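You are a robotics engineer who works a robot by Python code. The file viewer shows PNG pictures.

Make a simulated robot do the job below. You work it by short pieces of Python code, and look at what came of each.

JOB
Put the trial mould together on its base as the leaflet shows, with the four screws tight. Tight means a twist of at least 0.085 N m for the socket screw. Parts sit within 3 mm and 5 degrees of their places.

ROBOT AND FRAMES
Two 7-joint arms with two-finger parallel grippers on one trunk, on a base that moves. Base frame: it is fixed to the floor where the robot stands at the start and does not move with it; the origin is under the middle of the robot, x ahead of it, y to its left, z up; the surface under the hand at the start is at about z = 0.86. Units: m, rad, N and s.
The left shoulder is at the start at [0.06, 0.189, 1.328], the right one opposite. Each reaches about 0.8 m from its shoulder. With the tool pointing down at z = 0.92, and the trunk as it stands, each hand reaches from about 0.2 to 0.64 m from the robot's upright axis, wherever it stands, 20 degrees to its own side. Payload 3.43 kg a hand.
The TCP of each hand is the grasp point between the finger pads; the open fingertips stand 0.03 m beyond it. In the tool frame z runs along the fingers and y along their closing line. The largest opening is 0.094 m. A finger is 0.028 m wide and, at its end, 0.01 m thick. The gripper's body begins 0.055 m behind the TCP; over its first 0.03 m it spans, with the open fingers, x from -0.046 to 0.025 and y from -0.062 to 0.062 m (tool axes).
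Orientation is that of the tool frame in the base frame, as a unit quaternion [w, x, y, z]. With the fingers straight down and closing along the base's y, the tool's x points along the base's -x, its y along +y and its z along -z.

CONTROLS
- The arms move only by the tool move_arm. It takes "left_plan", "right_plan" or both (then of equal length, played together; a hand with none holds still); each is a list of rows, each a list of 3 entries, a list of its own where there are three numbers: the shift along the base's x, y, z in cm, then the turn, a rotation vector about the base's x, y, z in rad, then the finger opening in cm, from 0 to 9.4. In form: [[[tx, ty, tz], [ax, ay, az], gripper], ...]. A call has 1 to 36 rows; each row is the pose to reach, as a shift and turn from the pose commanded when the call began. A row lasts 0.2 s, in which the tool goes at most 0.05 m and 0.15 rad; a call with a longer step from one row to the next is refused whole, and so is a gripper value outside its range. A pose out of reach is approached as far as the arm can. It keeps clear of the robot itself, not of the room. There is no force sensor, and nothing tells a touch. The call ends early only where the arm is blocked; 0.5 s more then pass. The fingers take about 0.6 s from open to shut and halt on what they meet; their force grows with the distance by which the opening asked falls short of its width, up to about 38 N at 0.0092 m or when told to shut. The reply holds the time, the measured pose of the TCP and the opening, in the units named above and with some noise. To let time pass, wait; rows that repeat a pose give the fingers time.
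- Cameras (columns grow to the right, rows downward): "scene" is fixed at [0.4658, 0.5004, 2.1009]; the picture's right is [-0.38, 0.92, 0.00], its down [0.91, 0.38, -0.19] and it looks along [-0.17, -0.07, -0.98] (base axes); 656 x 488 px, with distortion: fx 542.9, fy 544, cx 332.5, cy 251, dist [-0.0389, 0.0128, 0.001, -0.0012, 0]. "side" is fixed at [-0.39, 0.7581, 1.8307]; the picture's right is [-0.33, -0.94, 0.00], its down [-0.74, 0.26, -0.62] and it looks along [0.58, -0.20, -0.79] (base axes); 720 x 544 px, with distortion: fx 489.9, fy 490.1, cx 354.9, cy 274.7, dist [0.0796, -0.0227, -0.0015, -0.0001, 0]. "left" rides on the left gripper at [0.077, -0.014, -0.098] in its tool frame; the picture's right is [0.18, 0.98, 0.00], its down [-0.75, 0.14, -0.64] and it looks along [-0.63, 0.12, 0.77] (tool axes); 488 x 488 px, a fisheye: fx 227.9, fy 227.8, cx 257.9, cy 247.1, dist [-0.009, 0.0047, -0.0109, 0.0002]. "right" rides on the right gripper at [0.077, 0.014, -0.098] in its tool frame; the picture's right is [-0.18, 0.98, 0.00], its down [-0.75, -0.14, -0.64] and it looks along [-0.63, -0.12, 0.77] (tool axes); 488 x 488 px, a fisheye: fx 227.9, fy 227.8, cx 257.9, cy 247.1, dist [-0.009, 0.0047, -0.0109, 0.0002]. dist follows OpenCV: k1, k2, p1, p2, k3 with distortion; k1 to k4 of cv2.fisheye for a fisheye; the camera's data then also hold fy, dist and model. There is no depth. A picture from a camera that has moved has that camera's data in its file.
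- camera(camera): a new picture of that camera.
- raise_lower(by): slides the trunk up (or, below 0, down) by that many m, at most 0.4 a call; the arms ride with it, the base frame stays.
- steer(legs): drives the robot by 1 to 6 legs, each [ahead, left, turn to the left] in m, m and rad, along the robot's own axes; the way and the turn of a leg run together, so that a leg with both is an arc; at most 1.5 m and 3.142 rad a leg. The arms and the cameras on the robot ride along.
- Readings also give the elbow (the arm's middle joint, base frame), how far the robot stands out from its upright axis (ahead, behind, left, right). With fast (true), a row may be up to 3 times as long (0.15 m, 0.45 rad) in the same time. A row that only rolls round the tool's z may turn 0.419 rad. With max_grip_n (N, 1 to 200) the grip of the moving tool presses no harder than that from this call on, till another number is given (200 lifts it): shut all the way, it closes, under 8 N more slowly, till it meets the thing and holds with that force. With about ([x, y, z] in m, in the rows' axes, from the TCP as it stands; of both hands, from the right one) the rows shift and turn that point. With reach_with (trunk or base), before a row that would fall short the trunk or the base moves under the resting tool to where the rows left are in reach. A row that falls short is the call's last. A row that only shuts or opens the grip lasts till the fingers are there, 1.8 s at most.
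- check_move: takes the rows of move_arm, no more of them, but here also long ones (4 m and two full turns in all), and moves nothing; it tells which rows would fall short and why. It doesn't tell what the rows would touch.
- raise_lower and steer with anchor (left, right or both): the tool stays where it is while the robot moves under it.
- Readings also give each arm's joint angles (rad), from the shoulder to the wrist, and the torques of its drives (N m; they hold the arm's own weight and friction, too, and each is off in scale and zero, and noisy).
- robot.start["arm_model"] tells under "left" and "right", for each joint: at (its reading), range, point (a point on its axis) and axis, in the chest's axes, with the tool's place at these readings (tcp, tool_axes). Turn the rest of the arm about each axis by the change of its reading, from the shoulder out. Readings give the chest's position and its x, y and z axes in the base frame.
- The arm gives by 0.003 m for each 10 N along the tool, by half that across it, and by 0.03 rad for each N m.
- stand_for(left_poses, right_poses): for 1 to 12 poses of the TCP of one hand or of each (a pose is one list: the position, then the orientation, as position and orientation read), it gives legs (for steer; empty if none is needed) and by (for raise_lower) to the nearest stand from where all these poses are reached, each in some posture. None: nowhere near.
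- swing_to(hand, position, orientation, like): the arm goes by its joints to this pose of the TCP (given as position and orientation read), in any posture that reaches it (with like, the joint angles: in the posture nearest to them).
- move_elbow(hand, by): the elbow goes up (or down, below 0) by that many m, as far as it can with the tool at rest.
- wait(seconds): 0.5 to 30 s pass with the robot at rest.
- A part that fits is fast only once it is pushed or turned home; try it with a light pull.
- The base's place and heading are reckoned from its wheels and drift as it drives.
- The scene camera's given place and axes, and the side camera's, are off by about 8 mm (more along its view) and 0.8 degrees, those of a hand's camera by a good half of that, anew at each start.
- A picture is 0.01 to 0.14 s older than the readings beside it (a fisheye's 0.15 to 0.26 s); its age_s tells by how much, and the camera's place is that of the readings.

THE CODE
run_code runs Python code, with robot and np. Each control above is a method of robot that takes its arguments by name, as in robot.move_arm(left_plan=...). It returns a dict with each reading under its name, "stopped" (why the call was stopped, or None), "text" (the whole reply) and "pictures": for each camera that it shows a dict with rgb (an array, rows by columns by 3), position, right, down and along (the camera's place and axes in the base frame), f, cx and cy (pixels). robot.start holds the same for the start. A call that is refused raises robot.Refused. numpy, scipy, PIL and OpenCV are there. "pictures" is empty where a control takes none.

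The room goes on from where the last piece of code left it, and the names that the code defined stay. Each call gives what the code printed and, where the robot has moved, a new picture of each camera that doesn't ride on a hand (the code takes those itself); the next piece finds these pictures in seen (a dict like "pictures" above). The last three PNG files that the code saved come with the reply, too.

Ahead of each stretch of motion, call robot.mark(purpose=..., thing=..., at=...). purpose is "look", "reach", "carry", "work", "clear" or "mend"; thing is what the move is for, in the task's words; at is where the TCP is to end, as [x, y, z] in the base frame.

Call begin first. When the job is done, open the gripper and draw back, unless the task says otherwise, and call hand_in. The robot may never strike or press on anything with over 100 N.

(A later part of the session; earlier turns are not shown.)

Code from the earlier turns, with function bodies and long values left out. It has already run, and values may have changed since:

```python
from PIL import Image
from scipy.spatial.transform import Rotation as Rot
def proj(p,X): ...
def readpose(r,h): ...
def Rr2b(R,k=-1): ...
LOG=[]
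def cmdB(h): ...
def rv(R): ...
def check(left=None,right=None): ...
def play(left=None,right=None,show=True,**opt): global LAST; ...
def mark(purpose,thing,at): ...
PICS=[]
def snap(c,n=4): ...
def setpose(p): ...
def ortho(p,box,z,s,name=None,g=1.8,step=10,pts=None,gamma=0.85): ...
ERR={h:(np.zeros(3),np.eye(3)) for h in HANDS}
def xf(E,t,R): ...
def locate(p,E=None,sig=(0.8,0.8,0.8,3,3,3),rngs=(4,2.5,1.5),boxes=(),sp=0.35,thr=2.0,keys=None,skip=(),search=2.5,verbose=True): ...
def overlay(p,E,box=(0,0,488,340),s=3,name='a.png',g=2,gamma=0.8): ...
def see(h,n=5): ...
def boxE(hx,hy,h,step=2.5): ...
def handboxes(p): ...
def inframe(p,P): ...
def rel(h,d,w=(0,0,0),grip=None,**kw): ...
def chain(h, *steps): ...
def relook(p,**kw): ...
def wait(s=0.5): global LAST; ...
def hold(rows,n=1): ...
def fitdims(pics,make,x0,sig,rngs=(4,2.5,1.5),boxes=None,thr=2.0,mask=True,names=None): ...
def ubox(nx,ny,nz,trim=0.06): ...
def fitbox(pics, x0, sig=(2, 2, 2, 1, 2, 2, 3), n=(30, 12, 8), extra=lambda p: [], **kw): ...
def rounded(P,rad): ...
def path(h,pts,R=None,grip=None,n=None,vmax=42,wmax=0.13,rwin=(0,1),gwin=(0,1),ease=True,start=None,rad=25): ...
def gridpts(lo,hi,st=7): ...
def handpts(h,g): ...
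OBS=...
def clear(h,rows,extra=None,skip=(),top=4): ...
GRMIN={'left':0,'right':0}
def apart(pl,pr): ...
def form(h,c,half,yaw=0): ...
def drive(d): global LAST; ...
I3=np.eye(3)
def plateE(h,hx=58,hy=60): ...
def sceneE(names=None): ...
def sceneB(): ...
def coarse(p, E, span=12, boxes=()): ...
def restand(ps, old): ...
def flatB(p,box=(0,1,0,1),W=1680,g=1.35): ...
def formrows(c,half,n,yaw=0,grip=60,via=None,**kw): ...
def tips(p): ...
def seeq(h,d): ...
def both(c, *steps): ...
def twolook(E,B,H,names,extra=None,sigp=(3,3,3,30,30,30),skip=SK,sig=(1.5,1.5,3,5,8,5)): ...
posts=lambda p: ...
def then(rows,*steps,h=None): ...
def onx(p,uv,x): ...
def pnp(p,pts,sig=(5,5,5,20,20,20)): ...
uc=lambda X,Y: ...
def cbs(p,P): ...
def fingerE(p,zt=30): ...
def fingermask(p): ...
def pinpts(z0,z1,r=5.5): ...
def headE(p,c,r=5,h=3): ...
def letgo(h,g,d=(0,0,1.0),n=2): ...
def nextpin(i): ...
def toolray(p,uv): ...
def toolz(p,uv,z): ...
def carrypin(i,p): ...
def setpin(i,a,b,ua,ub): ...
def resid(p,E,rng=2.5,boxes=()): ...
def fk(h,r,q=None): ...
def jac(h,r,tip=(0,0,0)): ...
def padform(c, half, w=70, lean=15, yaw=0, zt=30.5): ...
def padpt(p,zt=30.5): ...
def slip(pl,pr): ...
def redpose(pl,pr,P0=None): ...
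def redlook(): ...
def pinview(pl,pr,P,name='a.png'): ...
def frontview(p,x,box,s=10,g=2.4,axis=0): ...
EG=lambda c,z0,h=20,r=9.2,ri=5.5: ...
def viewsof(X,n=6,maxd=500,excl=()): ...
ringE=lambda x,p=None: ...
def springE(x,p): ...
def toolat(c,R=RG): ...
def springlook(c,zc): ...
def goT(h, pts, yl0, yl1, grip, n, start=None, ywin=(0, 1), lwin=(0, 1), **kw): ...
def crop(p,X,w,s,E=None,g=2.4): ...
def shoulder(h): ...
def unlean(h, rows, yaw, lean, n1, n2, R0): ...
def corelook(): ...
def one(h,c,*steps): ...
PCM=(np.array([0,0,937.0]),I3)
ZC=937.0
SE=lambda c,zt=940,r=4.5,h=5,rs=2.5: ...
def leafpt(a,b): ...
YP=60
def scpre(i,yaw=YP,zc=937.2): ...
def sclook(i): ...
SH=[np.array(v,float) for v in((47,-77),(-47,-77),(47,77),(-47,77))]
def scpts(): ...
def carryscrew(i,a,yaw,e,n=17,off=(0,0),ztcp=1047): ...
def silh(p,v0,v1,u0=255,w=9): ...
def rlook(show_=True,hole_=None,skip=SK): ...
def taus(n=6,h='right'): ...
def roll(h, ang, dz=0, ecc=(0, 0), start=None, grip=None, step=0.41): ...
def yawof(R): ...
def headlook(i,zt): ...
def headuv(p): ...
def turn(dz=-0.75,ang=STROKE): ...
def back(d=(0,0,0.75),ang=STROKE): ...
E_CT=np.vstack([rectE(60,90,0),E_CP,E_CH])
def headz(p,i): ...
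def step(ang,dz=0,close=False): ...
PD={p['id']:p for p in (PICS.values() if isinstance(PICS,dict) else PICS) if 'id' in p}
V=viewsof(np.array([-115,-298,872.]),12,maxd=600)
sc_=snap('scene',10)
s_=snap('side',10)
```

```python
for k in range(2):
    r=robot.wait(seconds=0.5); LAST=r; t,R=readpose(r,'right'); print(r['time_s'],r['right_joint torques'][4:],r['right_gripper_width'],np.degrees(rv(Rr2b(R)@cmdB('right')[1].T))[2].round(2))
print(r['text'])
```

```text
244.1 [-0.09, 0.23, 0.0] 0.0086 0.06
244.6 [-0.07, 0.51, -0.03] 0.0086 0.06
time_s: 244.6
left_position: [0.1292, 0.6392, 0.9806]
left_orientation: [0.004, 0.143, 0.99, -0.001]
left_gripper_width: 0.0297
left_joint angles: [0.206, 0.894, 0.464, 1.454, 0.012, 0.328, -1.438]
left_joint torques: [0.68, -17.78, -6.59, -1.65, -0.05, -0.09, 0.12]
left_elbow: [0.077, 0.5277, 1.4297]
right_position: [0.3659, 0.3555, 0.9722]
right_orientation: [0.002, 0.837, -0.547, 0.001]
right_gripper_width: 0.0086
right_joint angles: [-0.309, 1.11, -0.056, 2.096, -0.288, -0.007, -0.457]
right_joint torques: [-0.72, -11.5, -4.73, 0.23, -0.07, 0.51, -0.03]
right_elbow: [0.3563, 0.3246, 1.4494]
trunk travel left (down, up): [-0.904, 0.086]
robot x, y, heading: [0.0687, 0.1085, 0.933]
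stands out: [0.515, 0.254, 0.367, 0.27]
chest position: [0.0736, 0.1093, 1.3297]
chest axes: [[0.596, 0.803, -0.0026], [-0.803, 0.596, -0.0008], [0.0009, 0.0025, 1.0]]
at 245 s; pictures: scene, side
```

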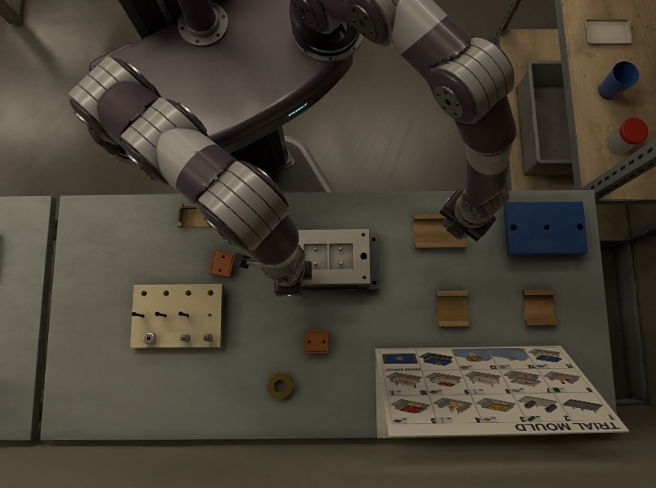

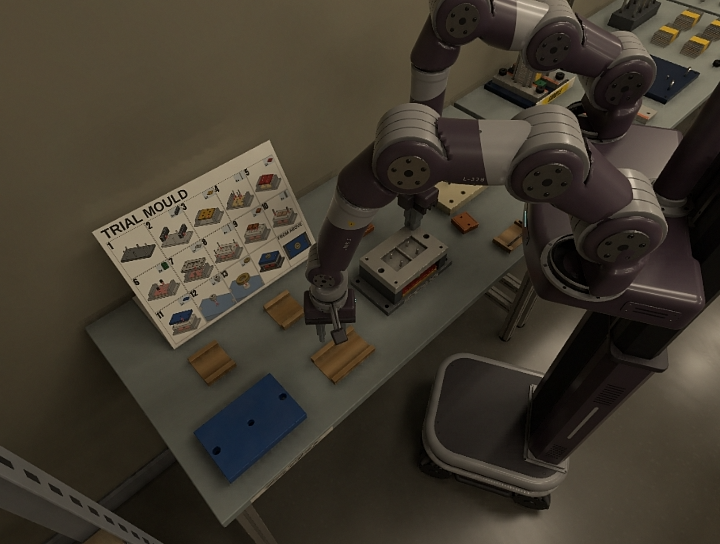

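```python
def corez(p):
    sv=dict(ERR); import io,contextlib
    with contextlib.redirect_stdout(io.StringIO()): locate(p,np.vstack([xf(E_CT,*PCM),sceneE(['base','rack','ins2'])]),sig=(2,2,3,4,4,10),rngs=(6,4,2.5,1.5),keys=[],boxes=sceneB())
    print('   tool',p['tool'][0].round(2),'err',ERR['right'][0].round(2)); return p
ERR['right']=(np.array([0.5,-0.5,0.8]),I3); pa=corez(see('right')); t0=np.array(LAST['right_joint torques'])
mark('work','socket screw 1',[47,-77,976]); r=play(right=hold(rel('right',[(0,0,4.0)],n=3),2),max_grip_n=10)
pb=corez(see('right')); print((np.array(r['right_joint torques'])-t0).round(2))
J=jac('right',r); print('J rows z',J[2].round(3))
```

```text
tool [ 47.13 -79.06 973.27] err [ 0.38 -0.74  1.22]
right B [ 49.1 -83.3 979.1] err [ 2.4 -5.   3. ] rot [-0.22 -0.07  0.06] grip 0.1 q [-0.31  1.11 -0.08  2.12 -0.29 -0.   -0.45] tau [-0.77, -10.92, -6.16, -0.79, -0.23, -0.34, 0.02]
t 246.1 stopped None chest z 1.331
   tool [ 45.76 -80.42 978.02] err [-0.98 -2.1   1.97]
[-0.05  0.58 -1.43 -1.02 -0.16 -0.85  0.05]
J rows z [-0.    -0.329 -0.187 -0.033 -0.     0.001  0.   ]
at 246 s; pictures: scene, side
```

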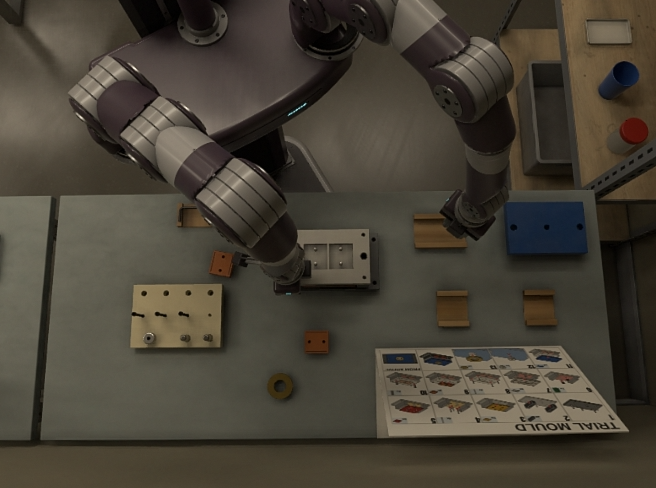

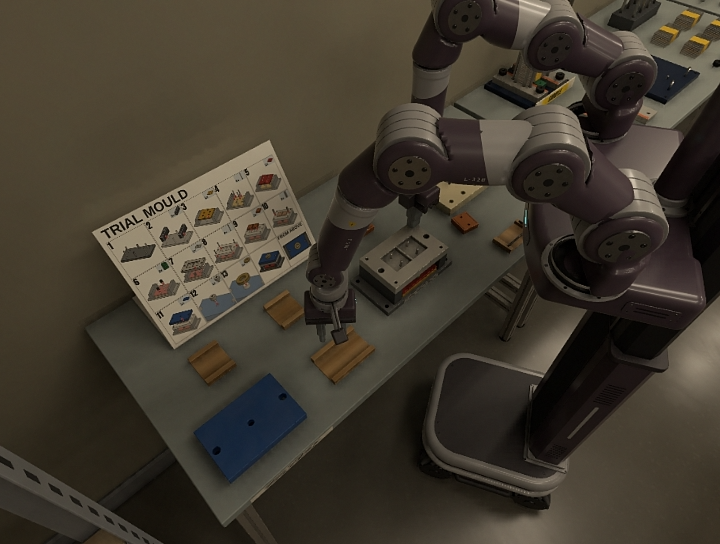

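```python
OBS['head0']=((42,-82,937),(52,-72,942.5)); HH_=np.array([0,-0.8,31.0]); GRMIN['right']=0
def toscrew(i,n=13):
    t,R=cmdB('right'); y0=yawof(R); y0=y0 if y0>-120 else y0+360; ERR['right']=(np.array([-0.9,-1.1,0.8]),I3); t=t+ERR['right'][0]
    rr=goT('right',[[t[0],t[1],1000],scpre(i)+[0,0,28],scpre(i)],(y0,0),(YP,0),24,n,rad=18,ywin=(0.05,0.85),gwin=(0.1,0.5))
    clear('right',rr[1:],top=4); check(right=rr); return rr
rr=toscrew(1); mark('reach','socket screw 2',scpre(1)); play(right=hold(rr),max_grip_n=200); r140=sclook(1)
```

```text
max step 30.7 0.063
right 12 rows; nearest: [('head0', (3.9, 0)), ('sc1', (4.3, 10)), ('core', (9.4, 0)), ('sc2', (23.0, 10))]
every row is in reach
right B [ 123.3 -316.5  968.6] err [ 3.1 -3.   1.2] rot [-0.04  0.11  0.27] grip 23.8 q [ 0.49  1.03  0.11  2.13  0.01 -0.13 -1.03] tau [-1.04, -12.04, -5.8, -0.07, -0.25, -0.11, 0.0]
t 249.9 stopped None chest z 1.3305
right 145 moved [-0.12  0.98 -0.08 -3.55  3.78  3.2 ] +- [0.15 0.14 0.11 0.85 1.44 0.41] {'BH1': [-0.1, -0.2], 'BH4': [0.1, -0.1], 'I1a': [-0.2, 0.5], 'I1b': [-0.2, 0.3]} edges 740 0.22
   tool [ 119.19 -313.62  968.12] [-0.07  0.3  60.18] err [-1.02 -0.12  0.72] [-3.5  3.8  3.2]
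at 250 s; pictures: scene, side, a.png
```

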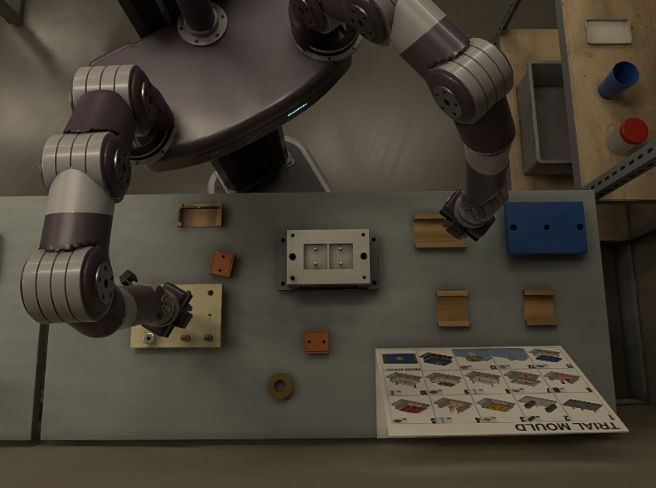

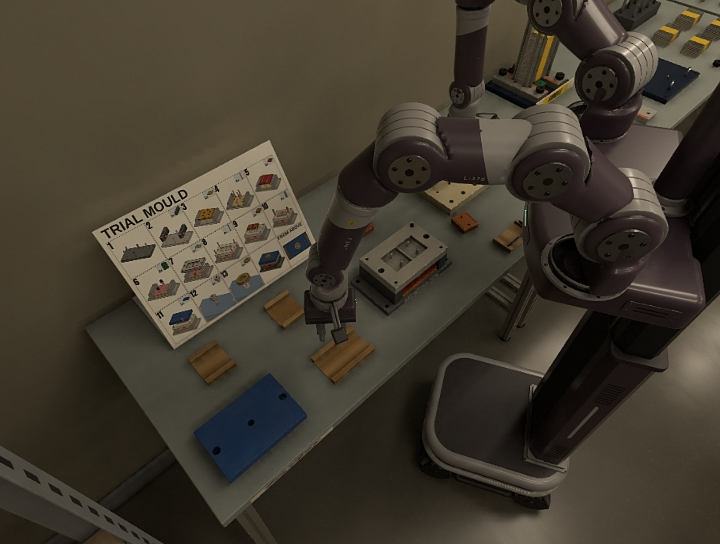

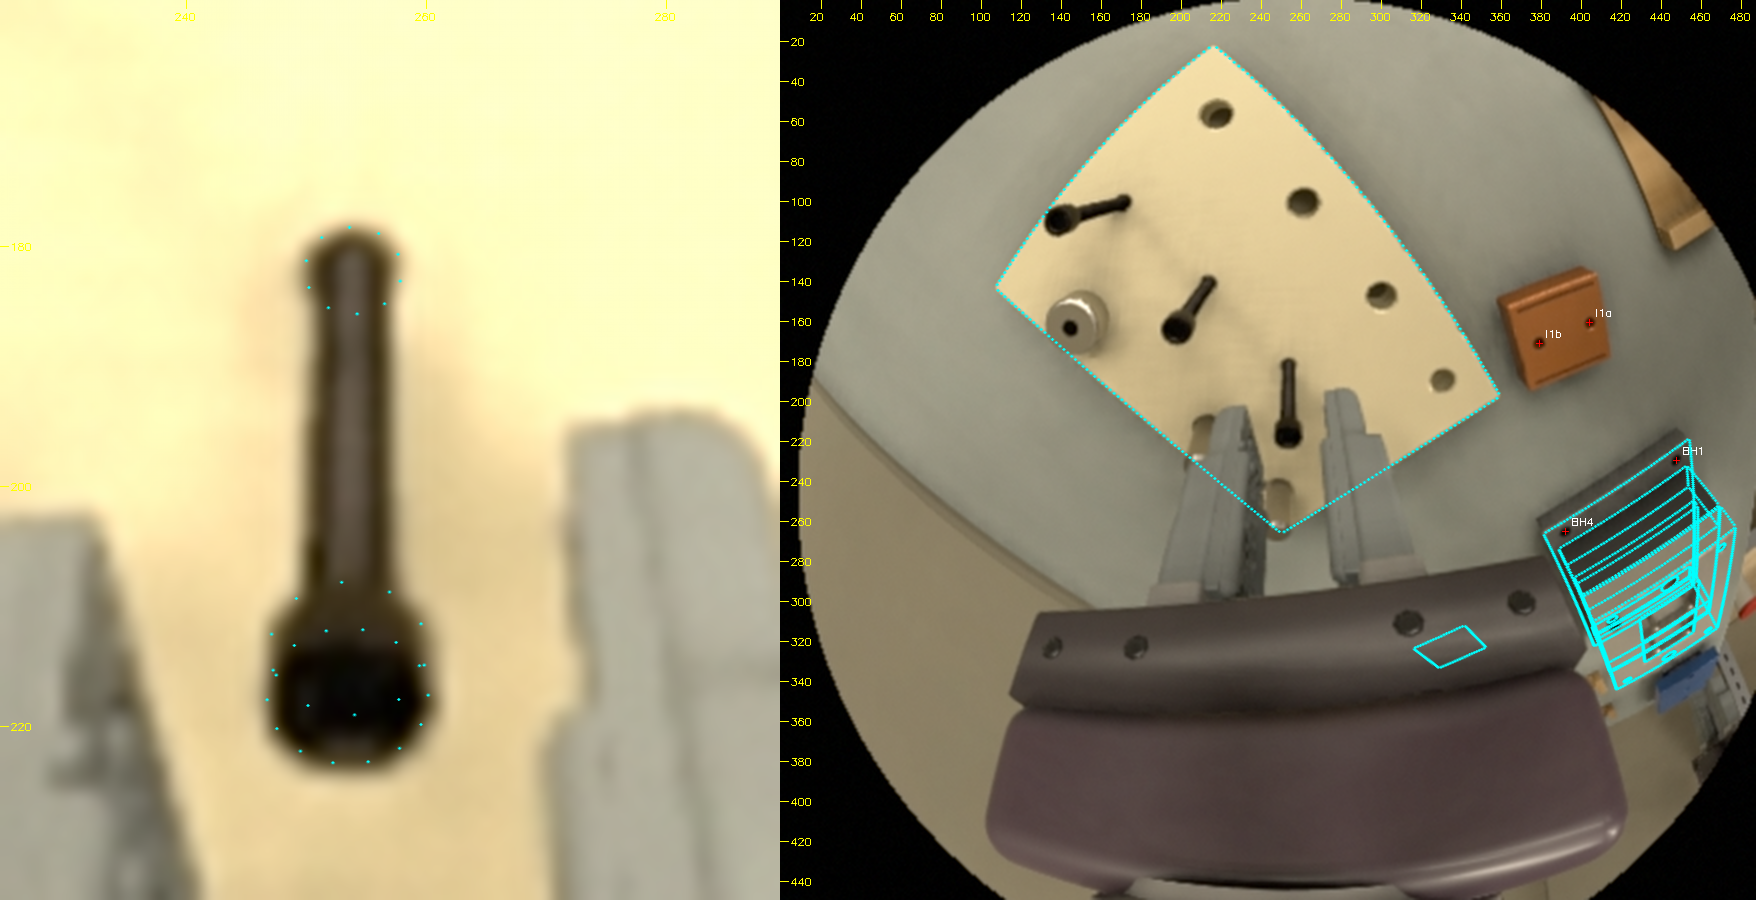

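```python
import inspect
print(LAST['right_joint angles'])
sv=dict(ERR)
rows=carryscrew(1,r140,190,e=(1.0,-0.5,0.6),n=20,off=(0.25,0.1),ztcp=1050)
print(len(rows))
```

```text
[0.489, 1.033, 0.112, 2.126, 0.009, -0.127, -1.026]
shift [ 0.37 -0.88  0.08]
max step 24.4 0.145
right 20 rows; nearest: [('core', (8.0, 19)), ('sc2', (25.1, 0)), ('gp1', (27.2, 0)), ('railR', (29.6, 19))]
every row is in reach
22
at 250 s; pictures: scene, side
```

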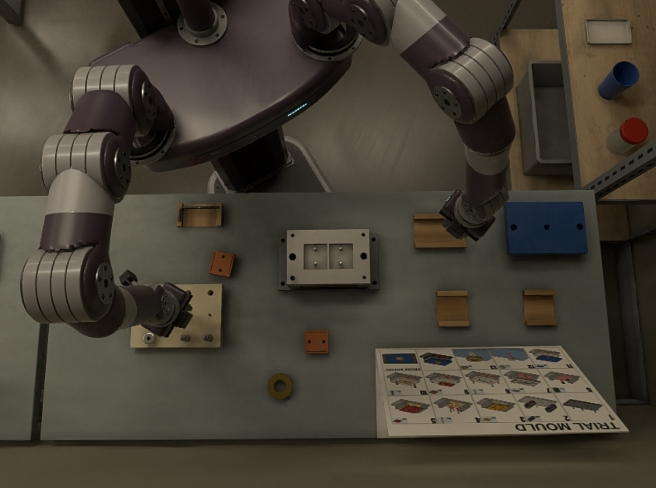

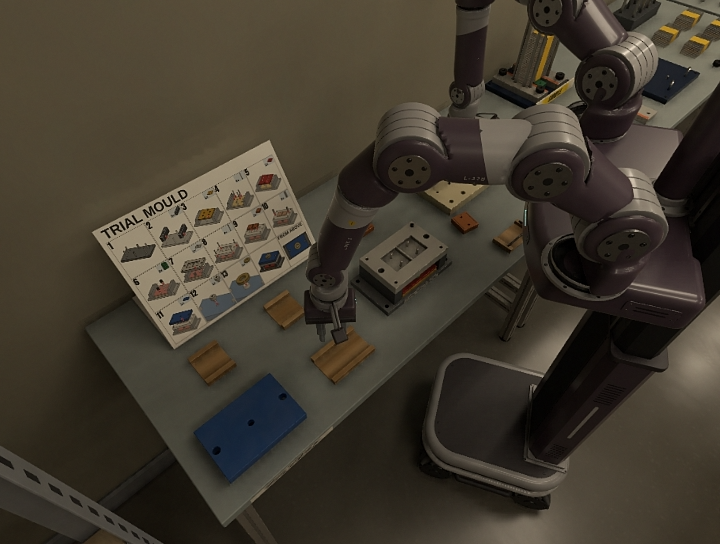

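```python
mark('carry','socket screw',rows[-1][0]+ERR['right'][0])
r=play(right=hold(rows))
r141=rlook()
```

```text
right B [ -43.4  -81.7 1050.5] err [ 4.4 -4.4  1.1] rot [-0.11  0.01  0.31] grip 8.0 q [-0.57  0.71  0.16  2.3  -0.02 -0.03 -2.21] tau [-0.51, -10.43, -5.81, -0.75, -0.13, -0.12, -0.06]
t 255.6 stopped None chest z 1.3313
right 146 moved [ 1.    2.1   0.37 -2.67  6.07  4.75] +- [0.27 0.16 0.15 0.89 1.9  0.52] {'BH1': [0.2, -0.1], 'BH4': [0.2, 0.0], 'I1a': [-0.1, -0.0], 'I1b': [-0.0, 0.1]} edges 615 0.19
   tool [ -45.86  -75.69 1050.37] [  -0.54   -0.18 -169.73] err [2.   1.6  0.97] [-2.7  6.1  4.7]
at 256 s; pictures: scene, side, a.png
```

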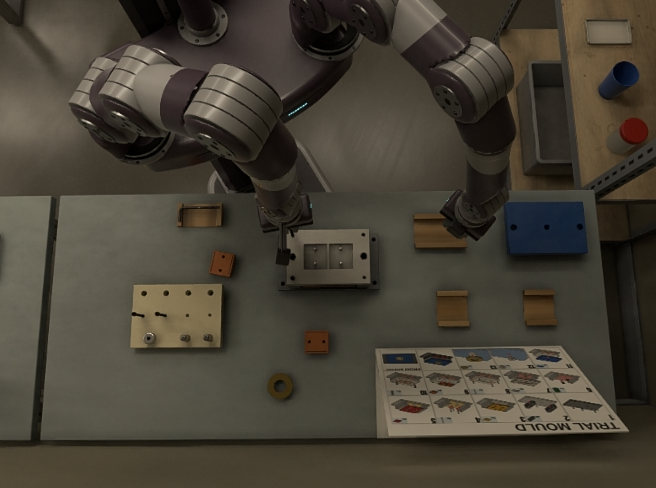

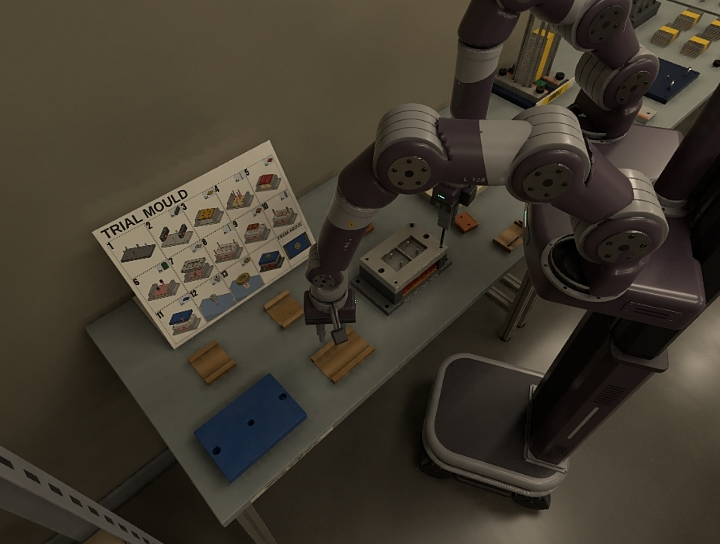

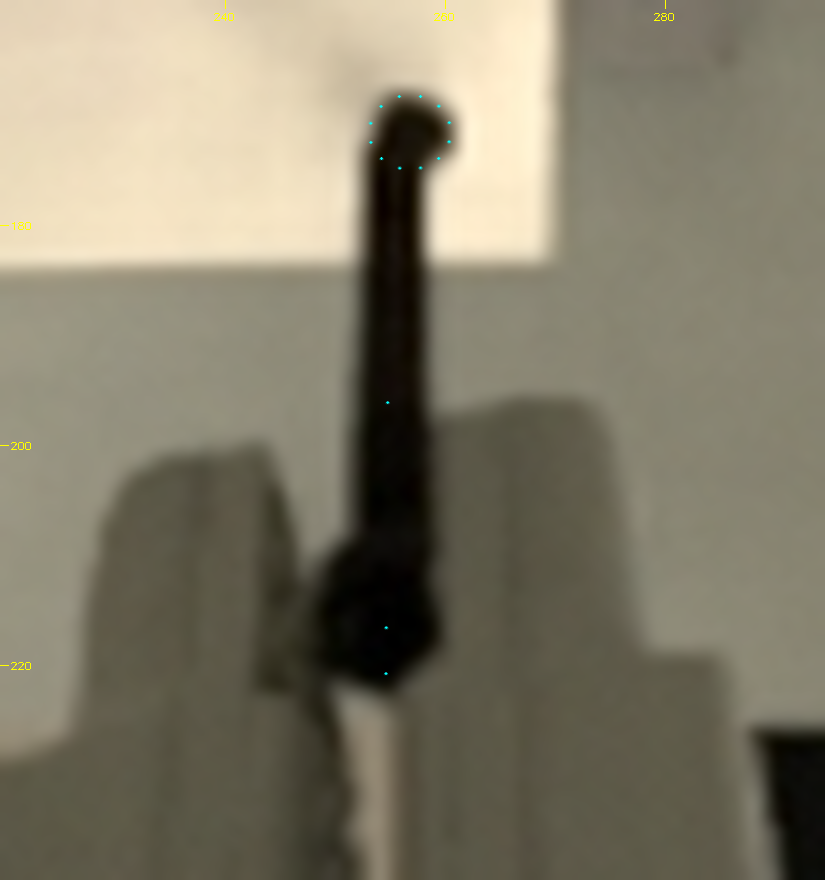

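```python
t,R=r141['tool']
for z in(60,80,100,105,108.5): print(z,(t+R@[0,-0.8,z]).round(2),proj(r141,t+R@[0,-0.8,z]).round(2))
print(silh(r141,176,183,256,8)); print(silh(r141,186,192,255,9))
print(proj(r141,np.r_[SH[1],ZC]))
Image.fromarray(np.hstack([overlay(r141,np.array([[*(t+R@[0,-0.8,108.5]),0,0,1]]),(244,160,268,190),30,None,g=g,gamma=ga) for g,ga in((2.0,0.8),(8,0.7))])).save('a.png')
```

```text
60 [-46.37 -75.06 990.37] [[254.75 196.11]]
80 [-46.49 -75.11 970.37] [[254.82 185.35]]
100 [-46.61 -75.17 950.37] [[254.89 176.42]]
105 [-46.64 -75.18 945.37] [[254.91 174.43]]
108.5 [-46.66 -75.19 941.87] [[254.92 173.08]]
[(176, np.float64(255.37), np.float64(5.89)), (177, np.float64(255.31), np.float64(5.77)), (178, np.float64(255.21), np.float64(5.68)), (179, np.float64(255.18), np.float64(5.75)), (180, np.float64(255.17), np.float64(5.76)), (181, np.float64(255.16), np.float64(5.8)), (182, np.float64(255.24), np.float64(5.94)), (183, np.float64(255.27), np.float64(6.02))]
[(186, np.float64(255.35), np.float64(6.13)), (187, np.float64(255.34), np.float64(6.14)), (188, np.float64(255.34), np.float64(6.18)), (189, np.float64(255.32), np.float64(6.2)), (190, np.float64(255.3), np.float64(6.34)), (191, np.float64(255.19), np.float64(6.45)), (192, np.float64(255.17), np.float64(6.49))]
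[[256.7758 171.5444]]
at 256 s; pictures: a.png
```

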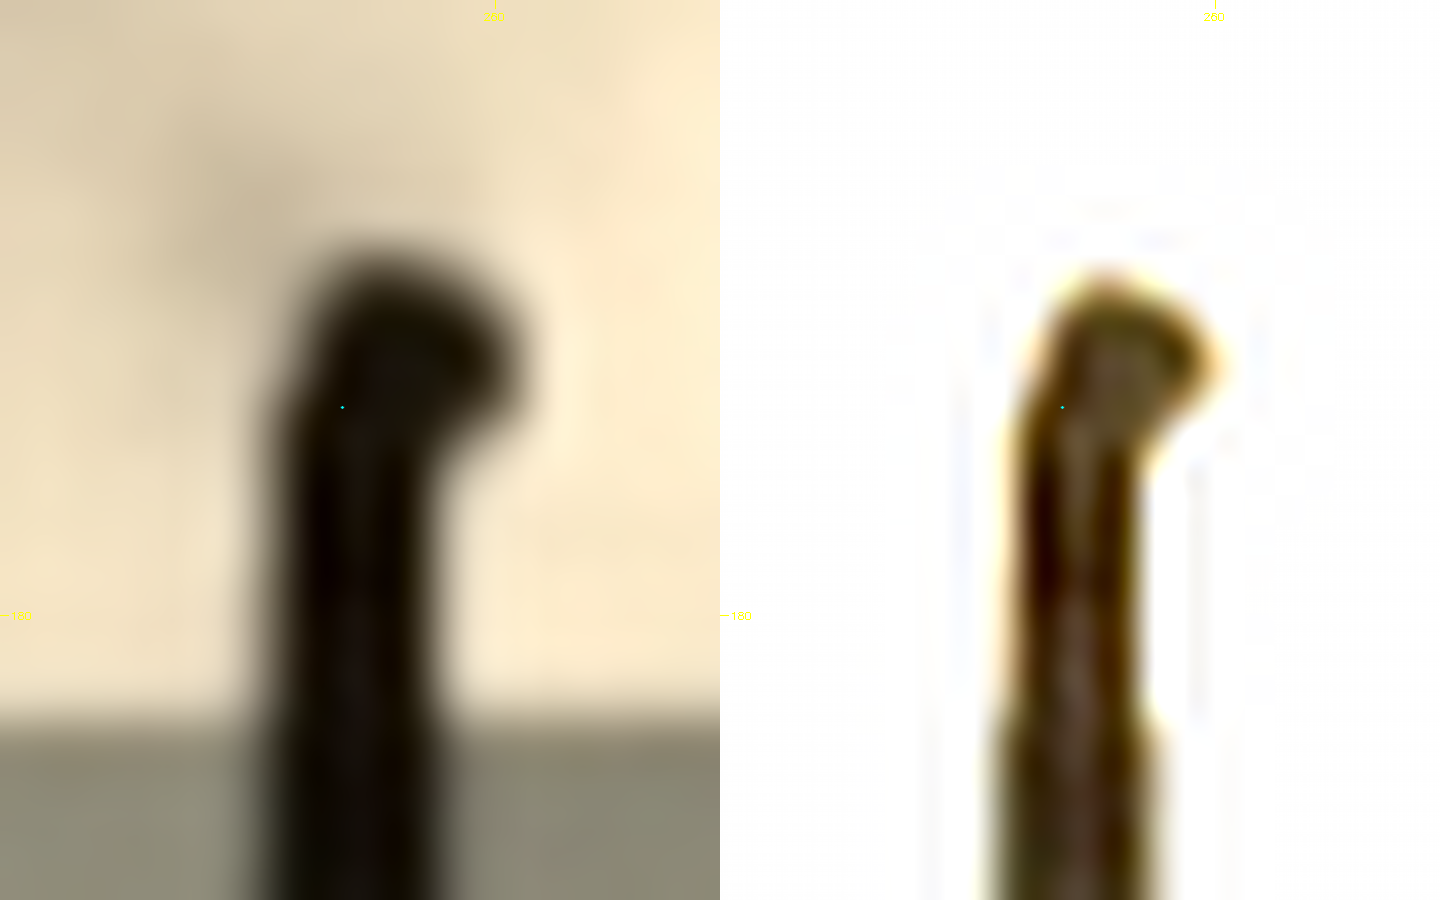

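```python
t,R=cmdB('right'); d=np.array([-0.35,-1.55,0])
Rn=Rot.from_rotvec(-0.6*rv(ERR['right'][1])*[1,1,0]).as_matrix()@R
# keep the tip where it is while the tilt is taken off
dt=(R-Rn)@np.array([0,-0.8,108.5])
rows=[(t+d+dt+[0,0,-1.5],Rn,0),(t+d+dt+[0,0,-6],Rn,0),(t+d+dt+[0,0,-11],Rn,0),(t+d+dt+[0,0,-15],Rn,0)]
mark('carry','socket screw',rows[-1][0]+ERR['right'][0])
r=play(right=hold(rows))
r142=rlook(); t,R=r142['tool']; print((t+R@[0,-0.8,98.5]).round(2))
```

```text
right B [ -45.4  -82.  1036.3] err [ 3.2 -3.   1.9] rot [-0.15 -0.25  0.31] grip 8.0 q [-0.57  0.76  0.16  2.29  0.09 -0.08 -2.31] tau [-0.68, -9.72, -6.03, -0.19, -0.15, 0.04, -0.03]
t 256.7 stopped None chest z 1.3313
right 147 moved [ 0.28 -1.15  2.96 -3.2  -5.61  0.1 ] +- [0.25 0.14 0.14 0.85 1.9  0.51] {'BH1': [0.3, -0.1], 'BH4': [0.3, -0.0], 'I1a': [-0.1, -0.0], 'I1b': [-0.1, 0.1]} edges 606 0.22
   tool [ -46.32  -78.56 1038.34] [   0.24   -0.39 -169.72] err [2.28 0.45 3.94] [-5.9  0.5  4.8]
[-46.15 -78.19 939.83]
at 257 s; pictures: scene, side, a.png
```

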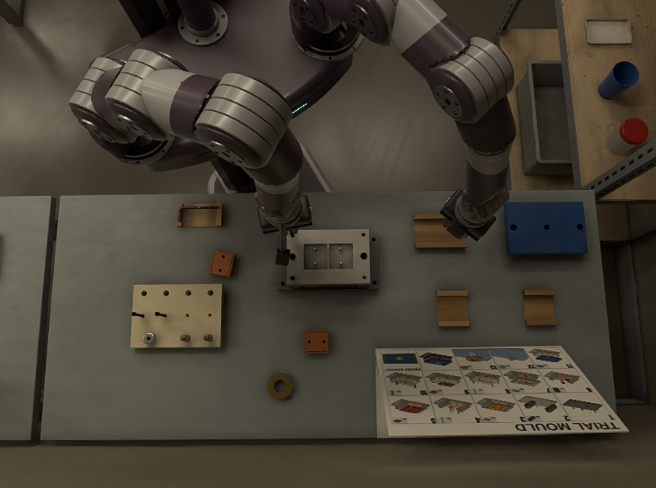

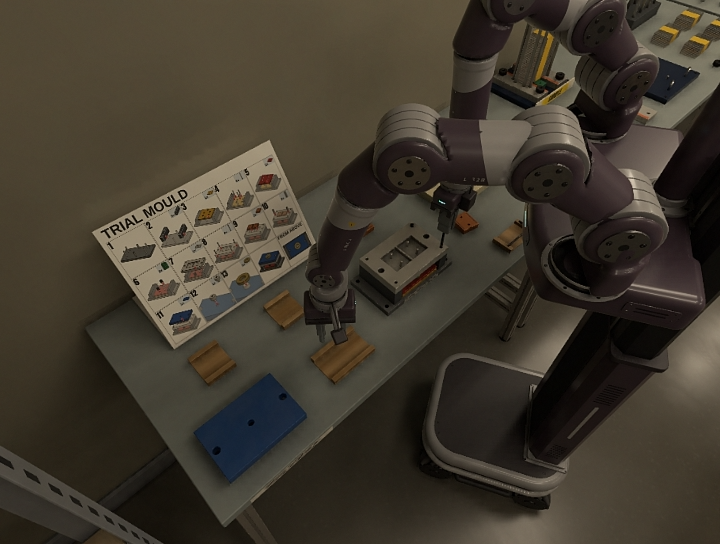

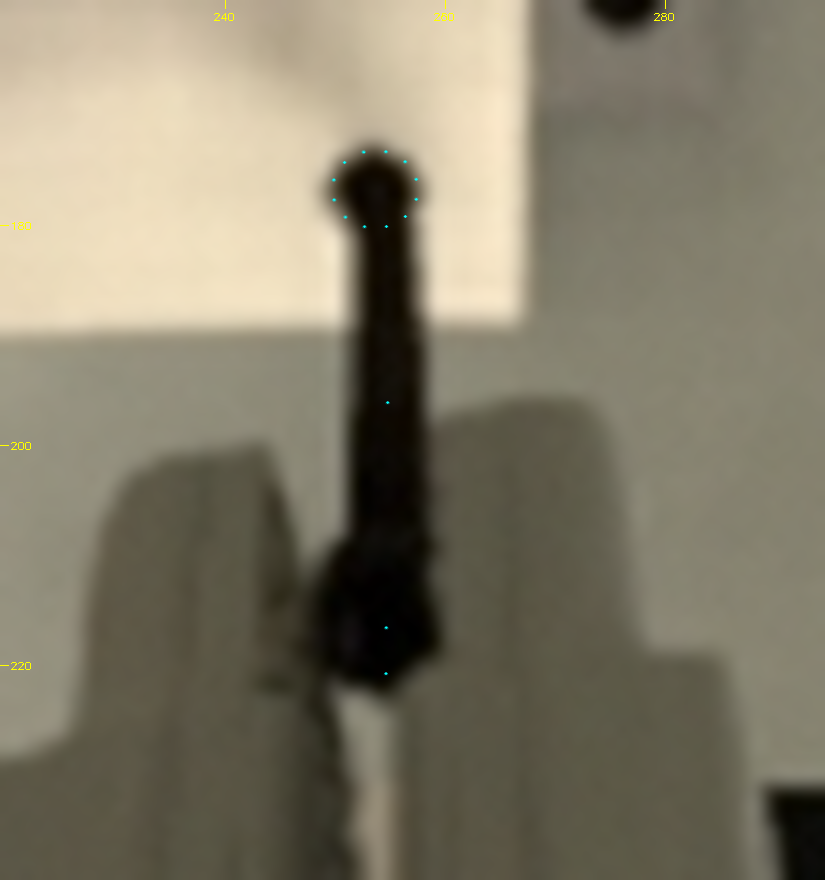

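```python
r143=rlook(); t,R=r143['tool']; print((t+R@[0,-0.8,98.5]).round(2)); print(silh(r143,182,188,254,8))
rr=robot.camera(camera='right'); print(rr['text'][:1500])
```

```text
right 148 moved [-0.09  0.01 -0.03 -0.   -0.75 -0.13] +- [0.25 0.14 0.14 0.85 1.9  0.51] {'BH1': [0.3, -0.1], 'BH4': [0.3, -0.0], 'I1a': [-0.1, -0.0], 'I1b': [-0.1, 0.1]} edges 605 0.21
   tool [ -46.41  -78.55 1038.3 ] [   0.3    -0.39 -169.73] err [2.19 0.46 3.91] [-5.9 -0.3  4.7]
[-46.17 -78.18 939.8 ]
[(182, np.float64(254.51), np.float64(5.93)), (183, np.float64(254.55), np.float64(6.0)), (184, np.float64(254.6), np.float64(6.14)), (185, np.float64(254.6), np.float64(6.2)), (186, np.float64(254.6), np.float64(6.22)), (187, np.float64(254.62), np.float64(6.21)), (188, np.float64(254.68), np.float64(6.27))]
taken
at 257 s; pictures: a.png
```

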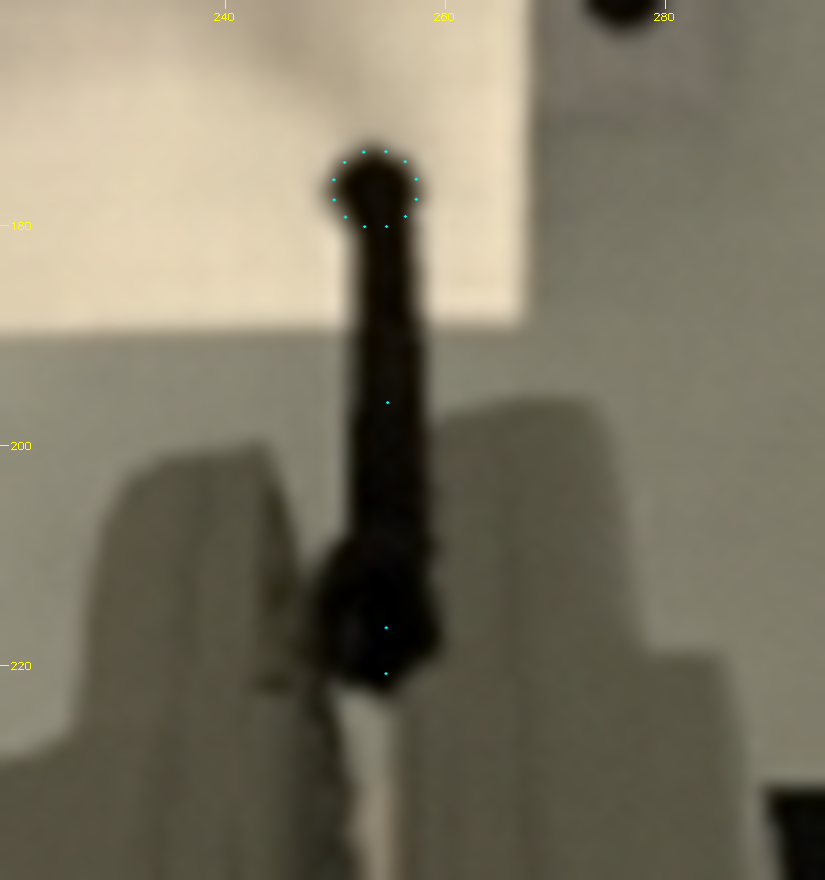

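```python
t,R=cmdB('right'); d=np.array([-0.6,1.2,0])
rows=[(t+d+[0,0,0],R,0),(t+d+[0,0,-4],R,0),(t+d+[0,0,-8],R,0)]
r=play(right=hold(rows))
r144=rlook(); t,R=r144['tool']; print((t+R@[0,-0.8,t[2]-937]).round(2)); print(silh(r144,187,193,254,8))
```

```text
right B [ -43.9  -83.3 1027.8] err [ 5.3 -5.5  1.4] rot [-0.36 -0.11  0.31] grip 8.0 q [-0.57  0.79  0.17  2.27  0.08 -0.09 -2.3 ] tau [-0.57, -10.39, -5.92, -0.5, -0.1, -0.21, -0.06]
t 257.8 stopped None chest z 1.3313
right 149 moved [ 0.02  0.21 -2.37 -0.79  1.27 -0.09] +- [0.22 0.13 0.14 0.8  1.8  0.51] {'BH1': [0.2, -0.1], 'BH4': [0.2, 0.0], 'I1a': [-0.1, -0.1], 'I1b': [-0.1, 0.1]} edges 601 0.21
   tool [ -47.    -77.14 1027.94] [   0.19   -0.45 -169.73] err [2.21 0.67 1.54] [-6.7  1.   4.6]
[-46.9  -76.81 937.  ]
[(187, np.float64(254.59), np.float64(6.21)), (188, np.float64(254.59), np.float64(6.24)), (189, np.float64(254.59), np.float64(6.24)), (190, np.float64(254.62), np.float64(6.26)), (191, np.float64(254.71), np.float64(6.51)), (192, np.float64(254.85), np.float64(6.75)), (193, np.float64(254.84), np.float64(6.81))]
at 258 s; pictures: scene, side, a.png
```

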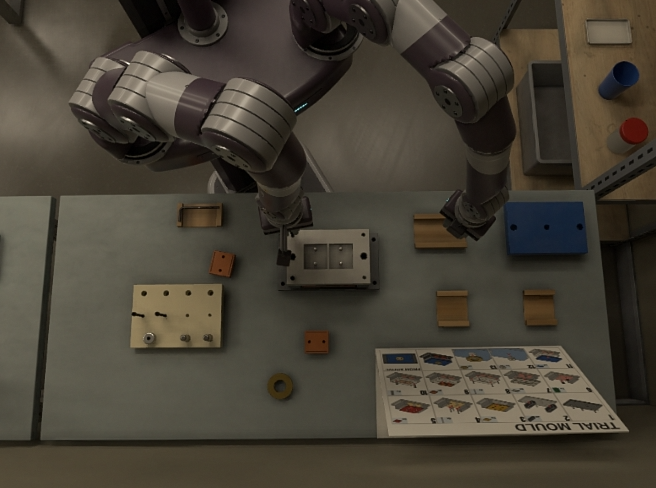

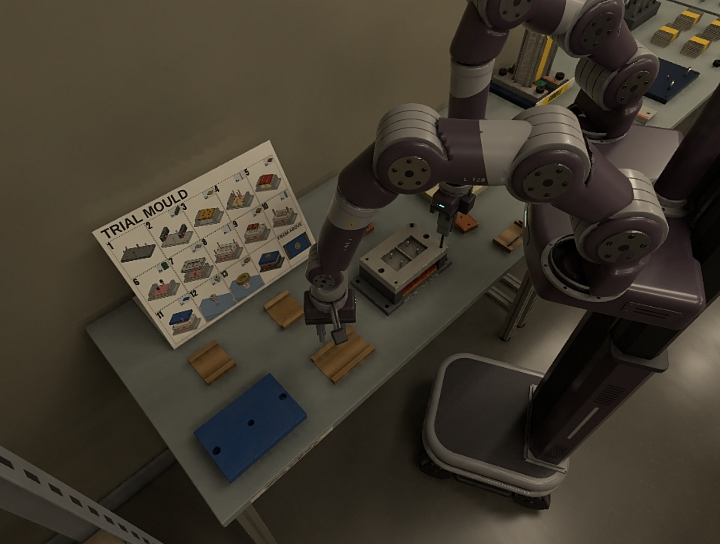

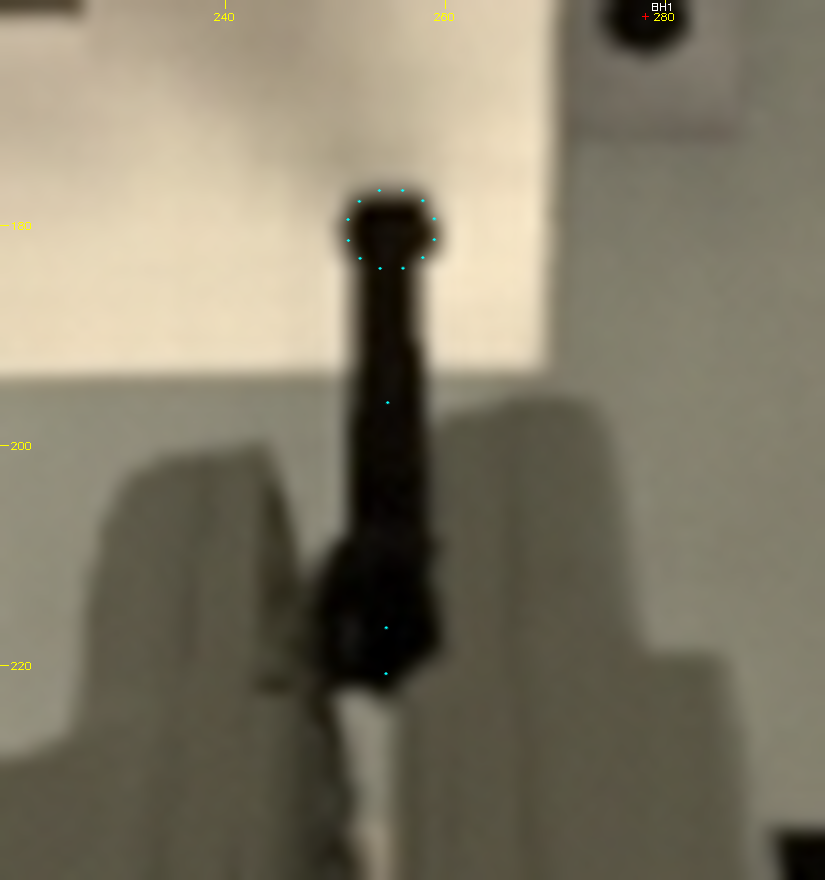

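```python
t,R=cmdB('right'); t0=r144['tool'][0]
rows=[(t+[0,0,-4],R,0),(t+[0,0,-9],R,0),(t+[0,0,-17],R,0),(t+[0,0,-27],R,0),(t+[0,0,-37],R,0),(t+[0,0,-44],R,0),(t+[0,0,-48.5],R,0)]
mark('carry','socket screw',rows[-1][0]+ERR['right'][0])
r=play(right=hold(rows))
r145=headlook(1,950.5); t,R=r145['tool']; print((t+R@[0,-0.8,t[2]-937]).round(2), headuv(r145), headuv(r144))
```

```text
right B [-44.9 -83.2 979.8] err [ 4.3 -5.4  1.9] rot [ 0.1  -0.16  0.31] grip 8.0 q [-0.57  0.94  0.23  2.16  0.02 -0.19 -2.24] tau [-0.67, -11.2, -5.43, 0.34, -0.12, -0.18, -0.05]
t 259.6 stopped None chest z 1.3313
right 150 moved [-0.83 -0.12  0.53  4.74 -2.47 -0.56] +- [0.12 0.08 0.11 0.72 1.67 0.54] {'BH1': [0.3, -0.0], 'BH4': [0.2, 0.0], 'I1a': [-0.2, -0.1], 'I1b': [-0.2, 0.1]} edges 479 0.21
   tool [-47.83 -77.26 979.97] [   0.43   -0.07 -169.77] err [1.38 0.55 2.07] [-1.9 -1.5  4. ]
[-47.75 -76.49 937.  ] (np.float64(253.56), np.float64(222.69), np.float64(11.2)) (np.float64(253.44), np.float64(222.69), np.float64(11.5))
at 260 s; pictures: scene, side, a.png
```

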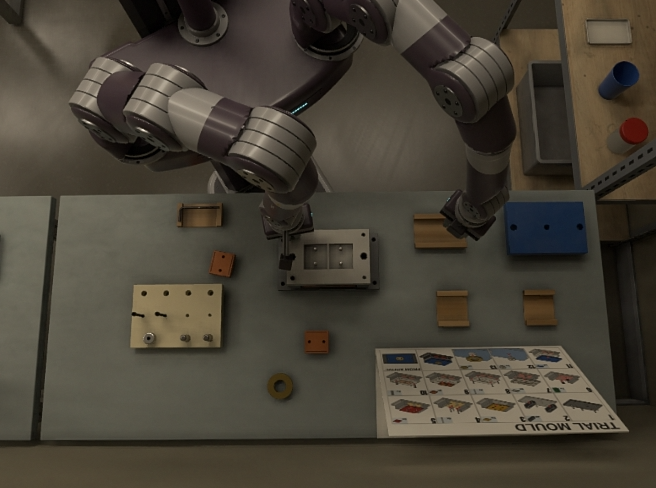

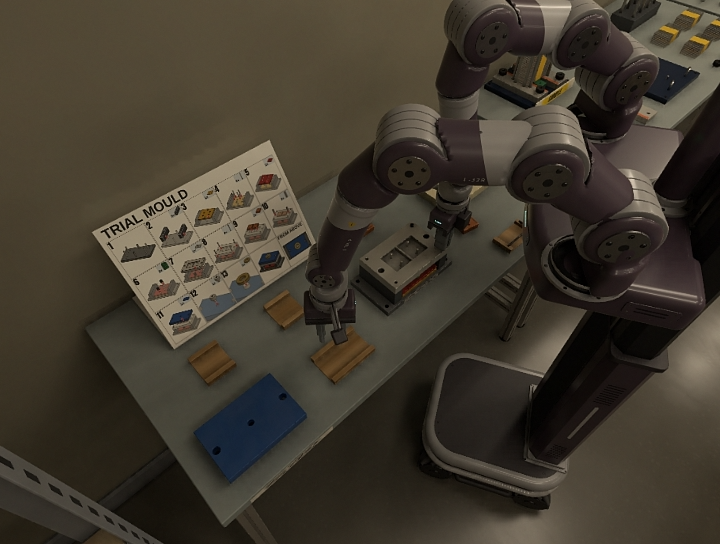

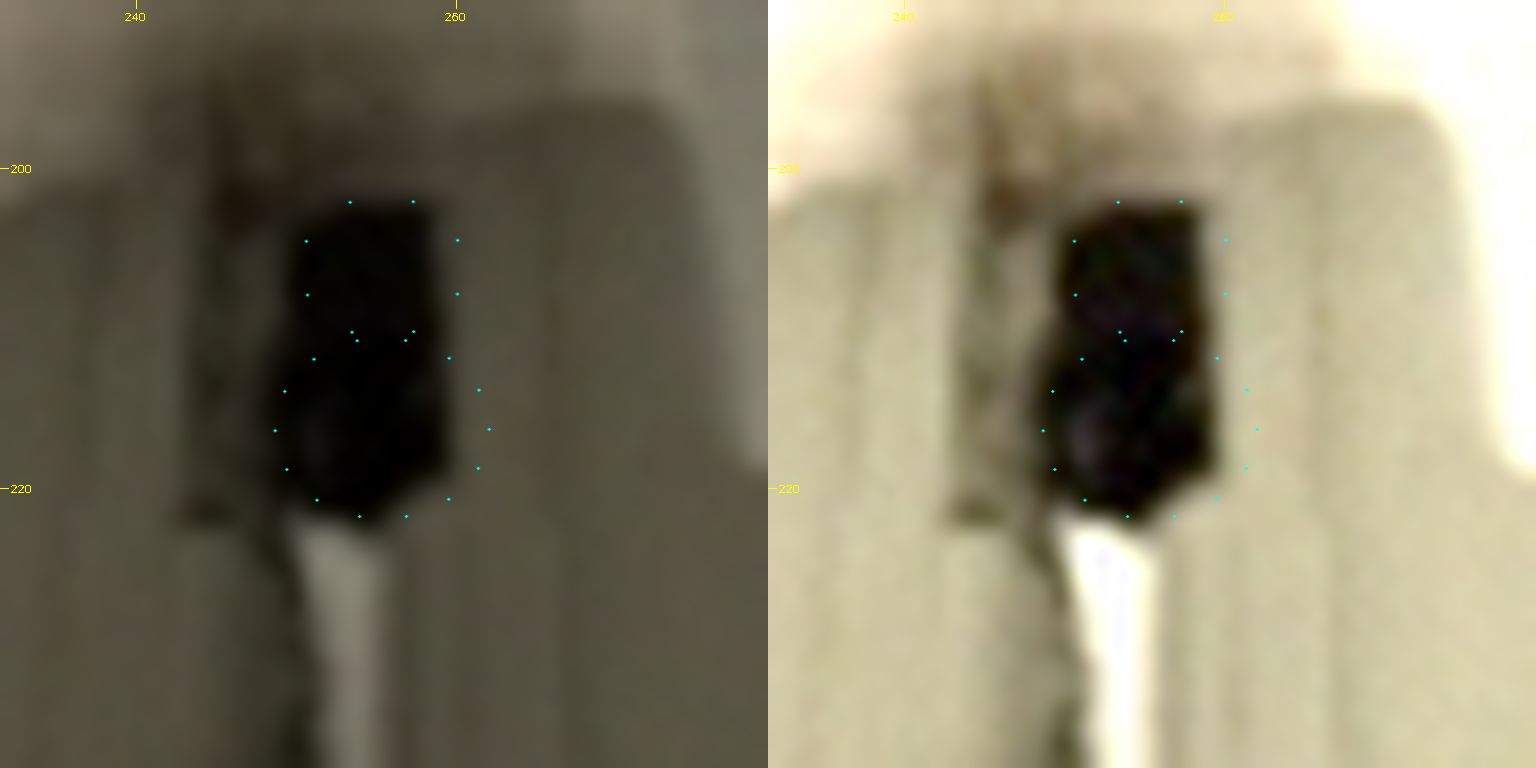

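```python
t,R=cmdB('right'); d=np.array([0.7,-0.45,0]); zfree=t[2]+1.1
zc=976.4-1.1
rows=[(np.r_[(t+d)[:2],zc+0.5],R,0),(np.r_[(t+d)[:2],zc-4],R,0),(np.r_[(t+d)[:2],zc-9],R,0)]
mark('work','socket screw',np.r_[SH[1],976.4])
tau0=np.array(LAST['right_joint torques'])
r=play(right=hold(rows)); sv=dict(ERR)
r146=headlook(1,947.5); print(headuv(r146)); print(np.array(r['right_joint torques'])-tau0)
```

```text
right B [-44.9 -82.  972.7] err [ 3.6 -3.8  6.4] rot [ 0.2  -0.29  0.2 ] grip 8.4 q [-0.57  0.96  0.23  2.14  0.02 -0.19 -2.24] tau [-0.22, -6.13, -2.9, -0.86, -0.25, -0.55, -0.01]
t 260.7 stopped None chest z 1.3317
right 151 moved [-0.35  0.65  5.45  4.22 -2.52 -0.86] +- [0.12 0.08 0.11 0.71 1.71 0.55] {'BH1': [0.5, -0.0], 'BH4': [0.3, -0.0], 'I1a': [-0.2, -0.2], 'I1b': [-0.2, 0.0]} edges 467 0.27
   tool [-47.48 -77.06 973.82] [   0.68    0.27 -169.82] err [1.03 1.21 7.52] [ 2.3 -4.   3.2]
(np.float64(252.31), np.float64(226.19), np.float64(9.0))
[ 0.45  5.07  2.53 -1.2  -0.13 -0.37  0.04]
at 261 s; pictures: scene, side, a.png
```

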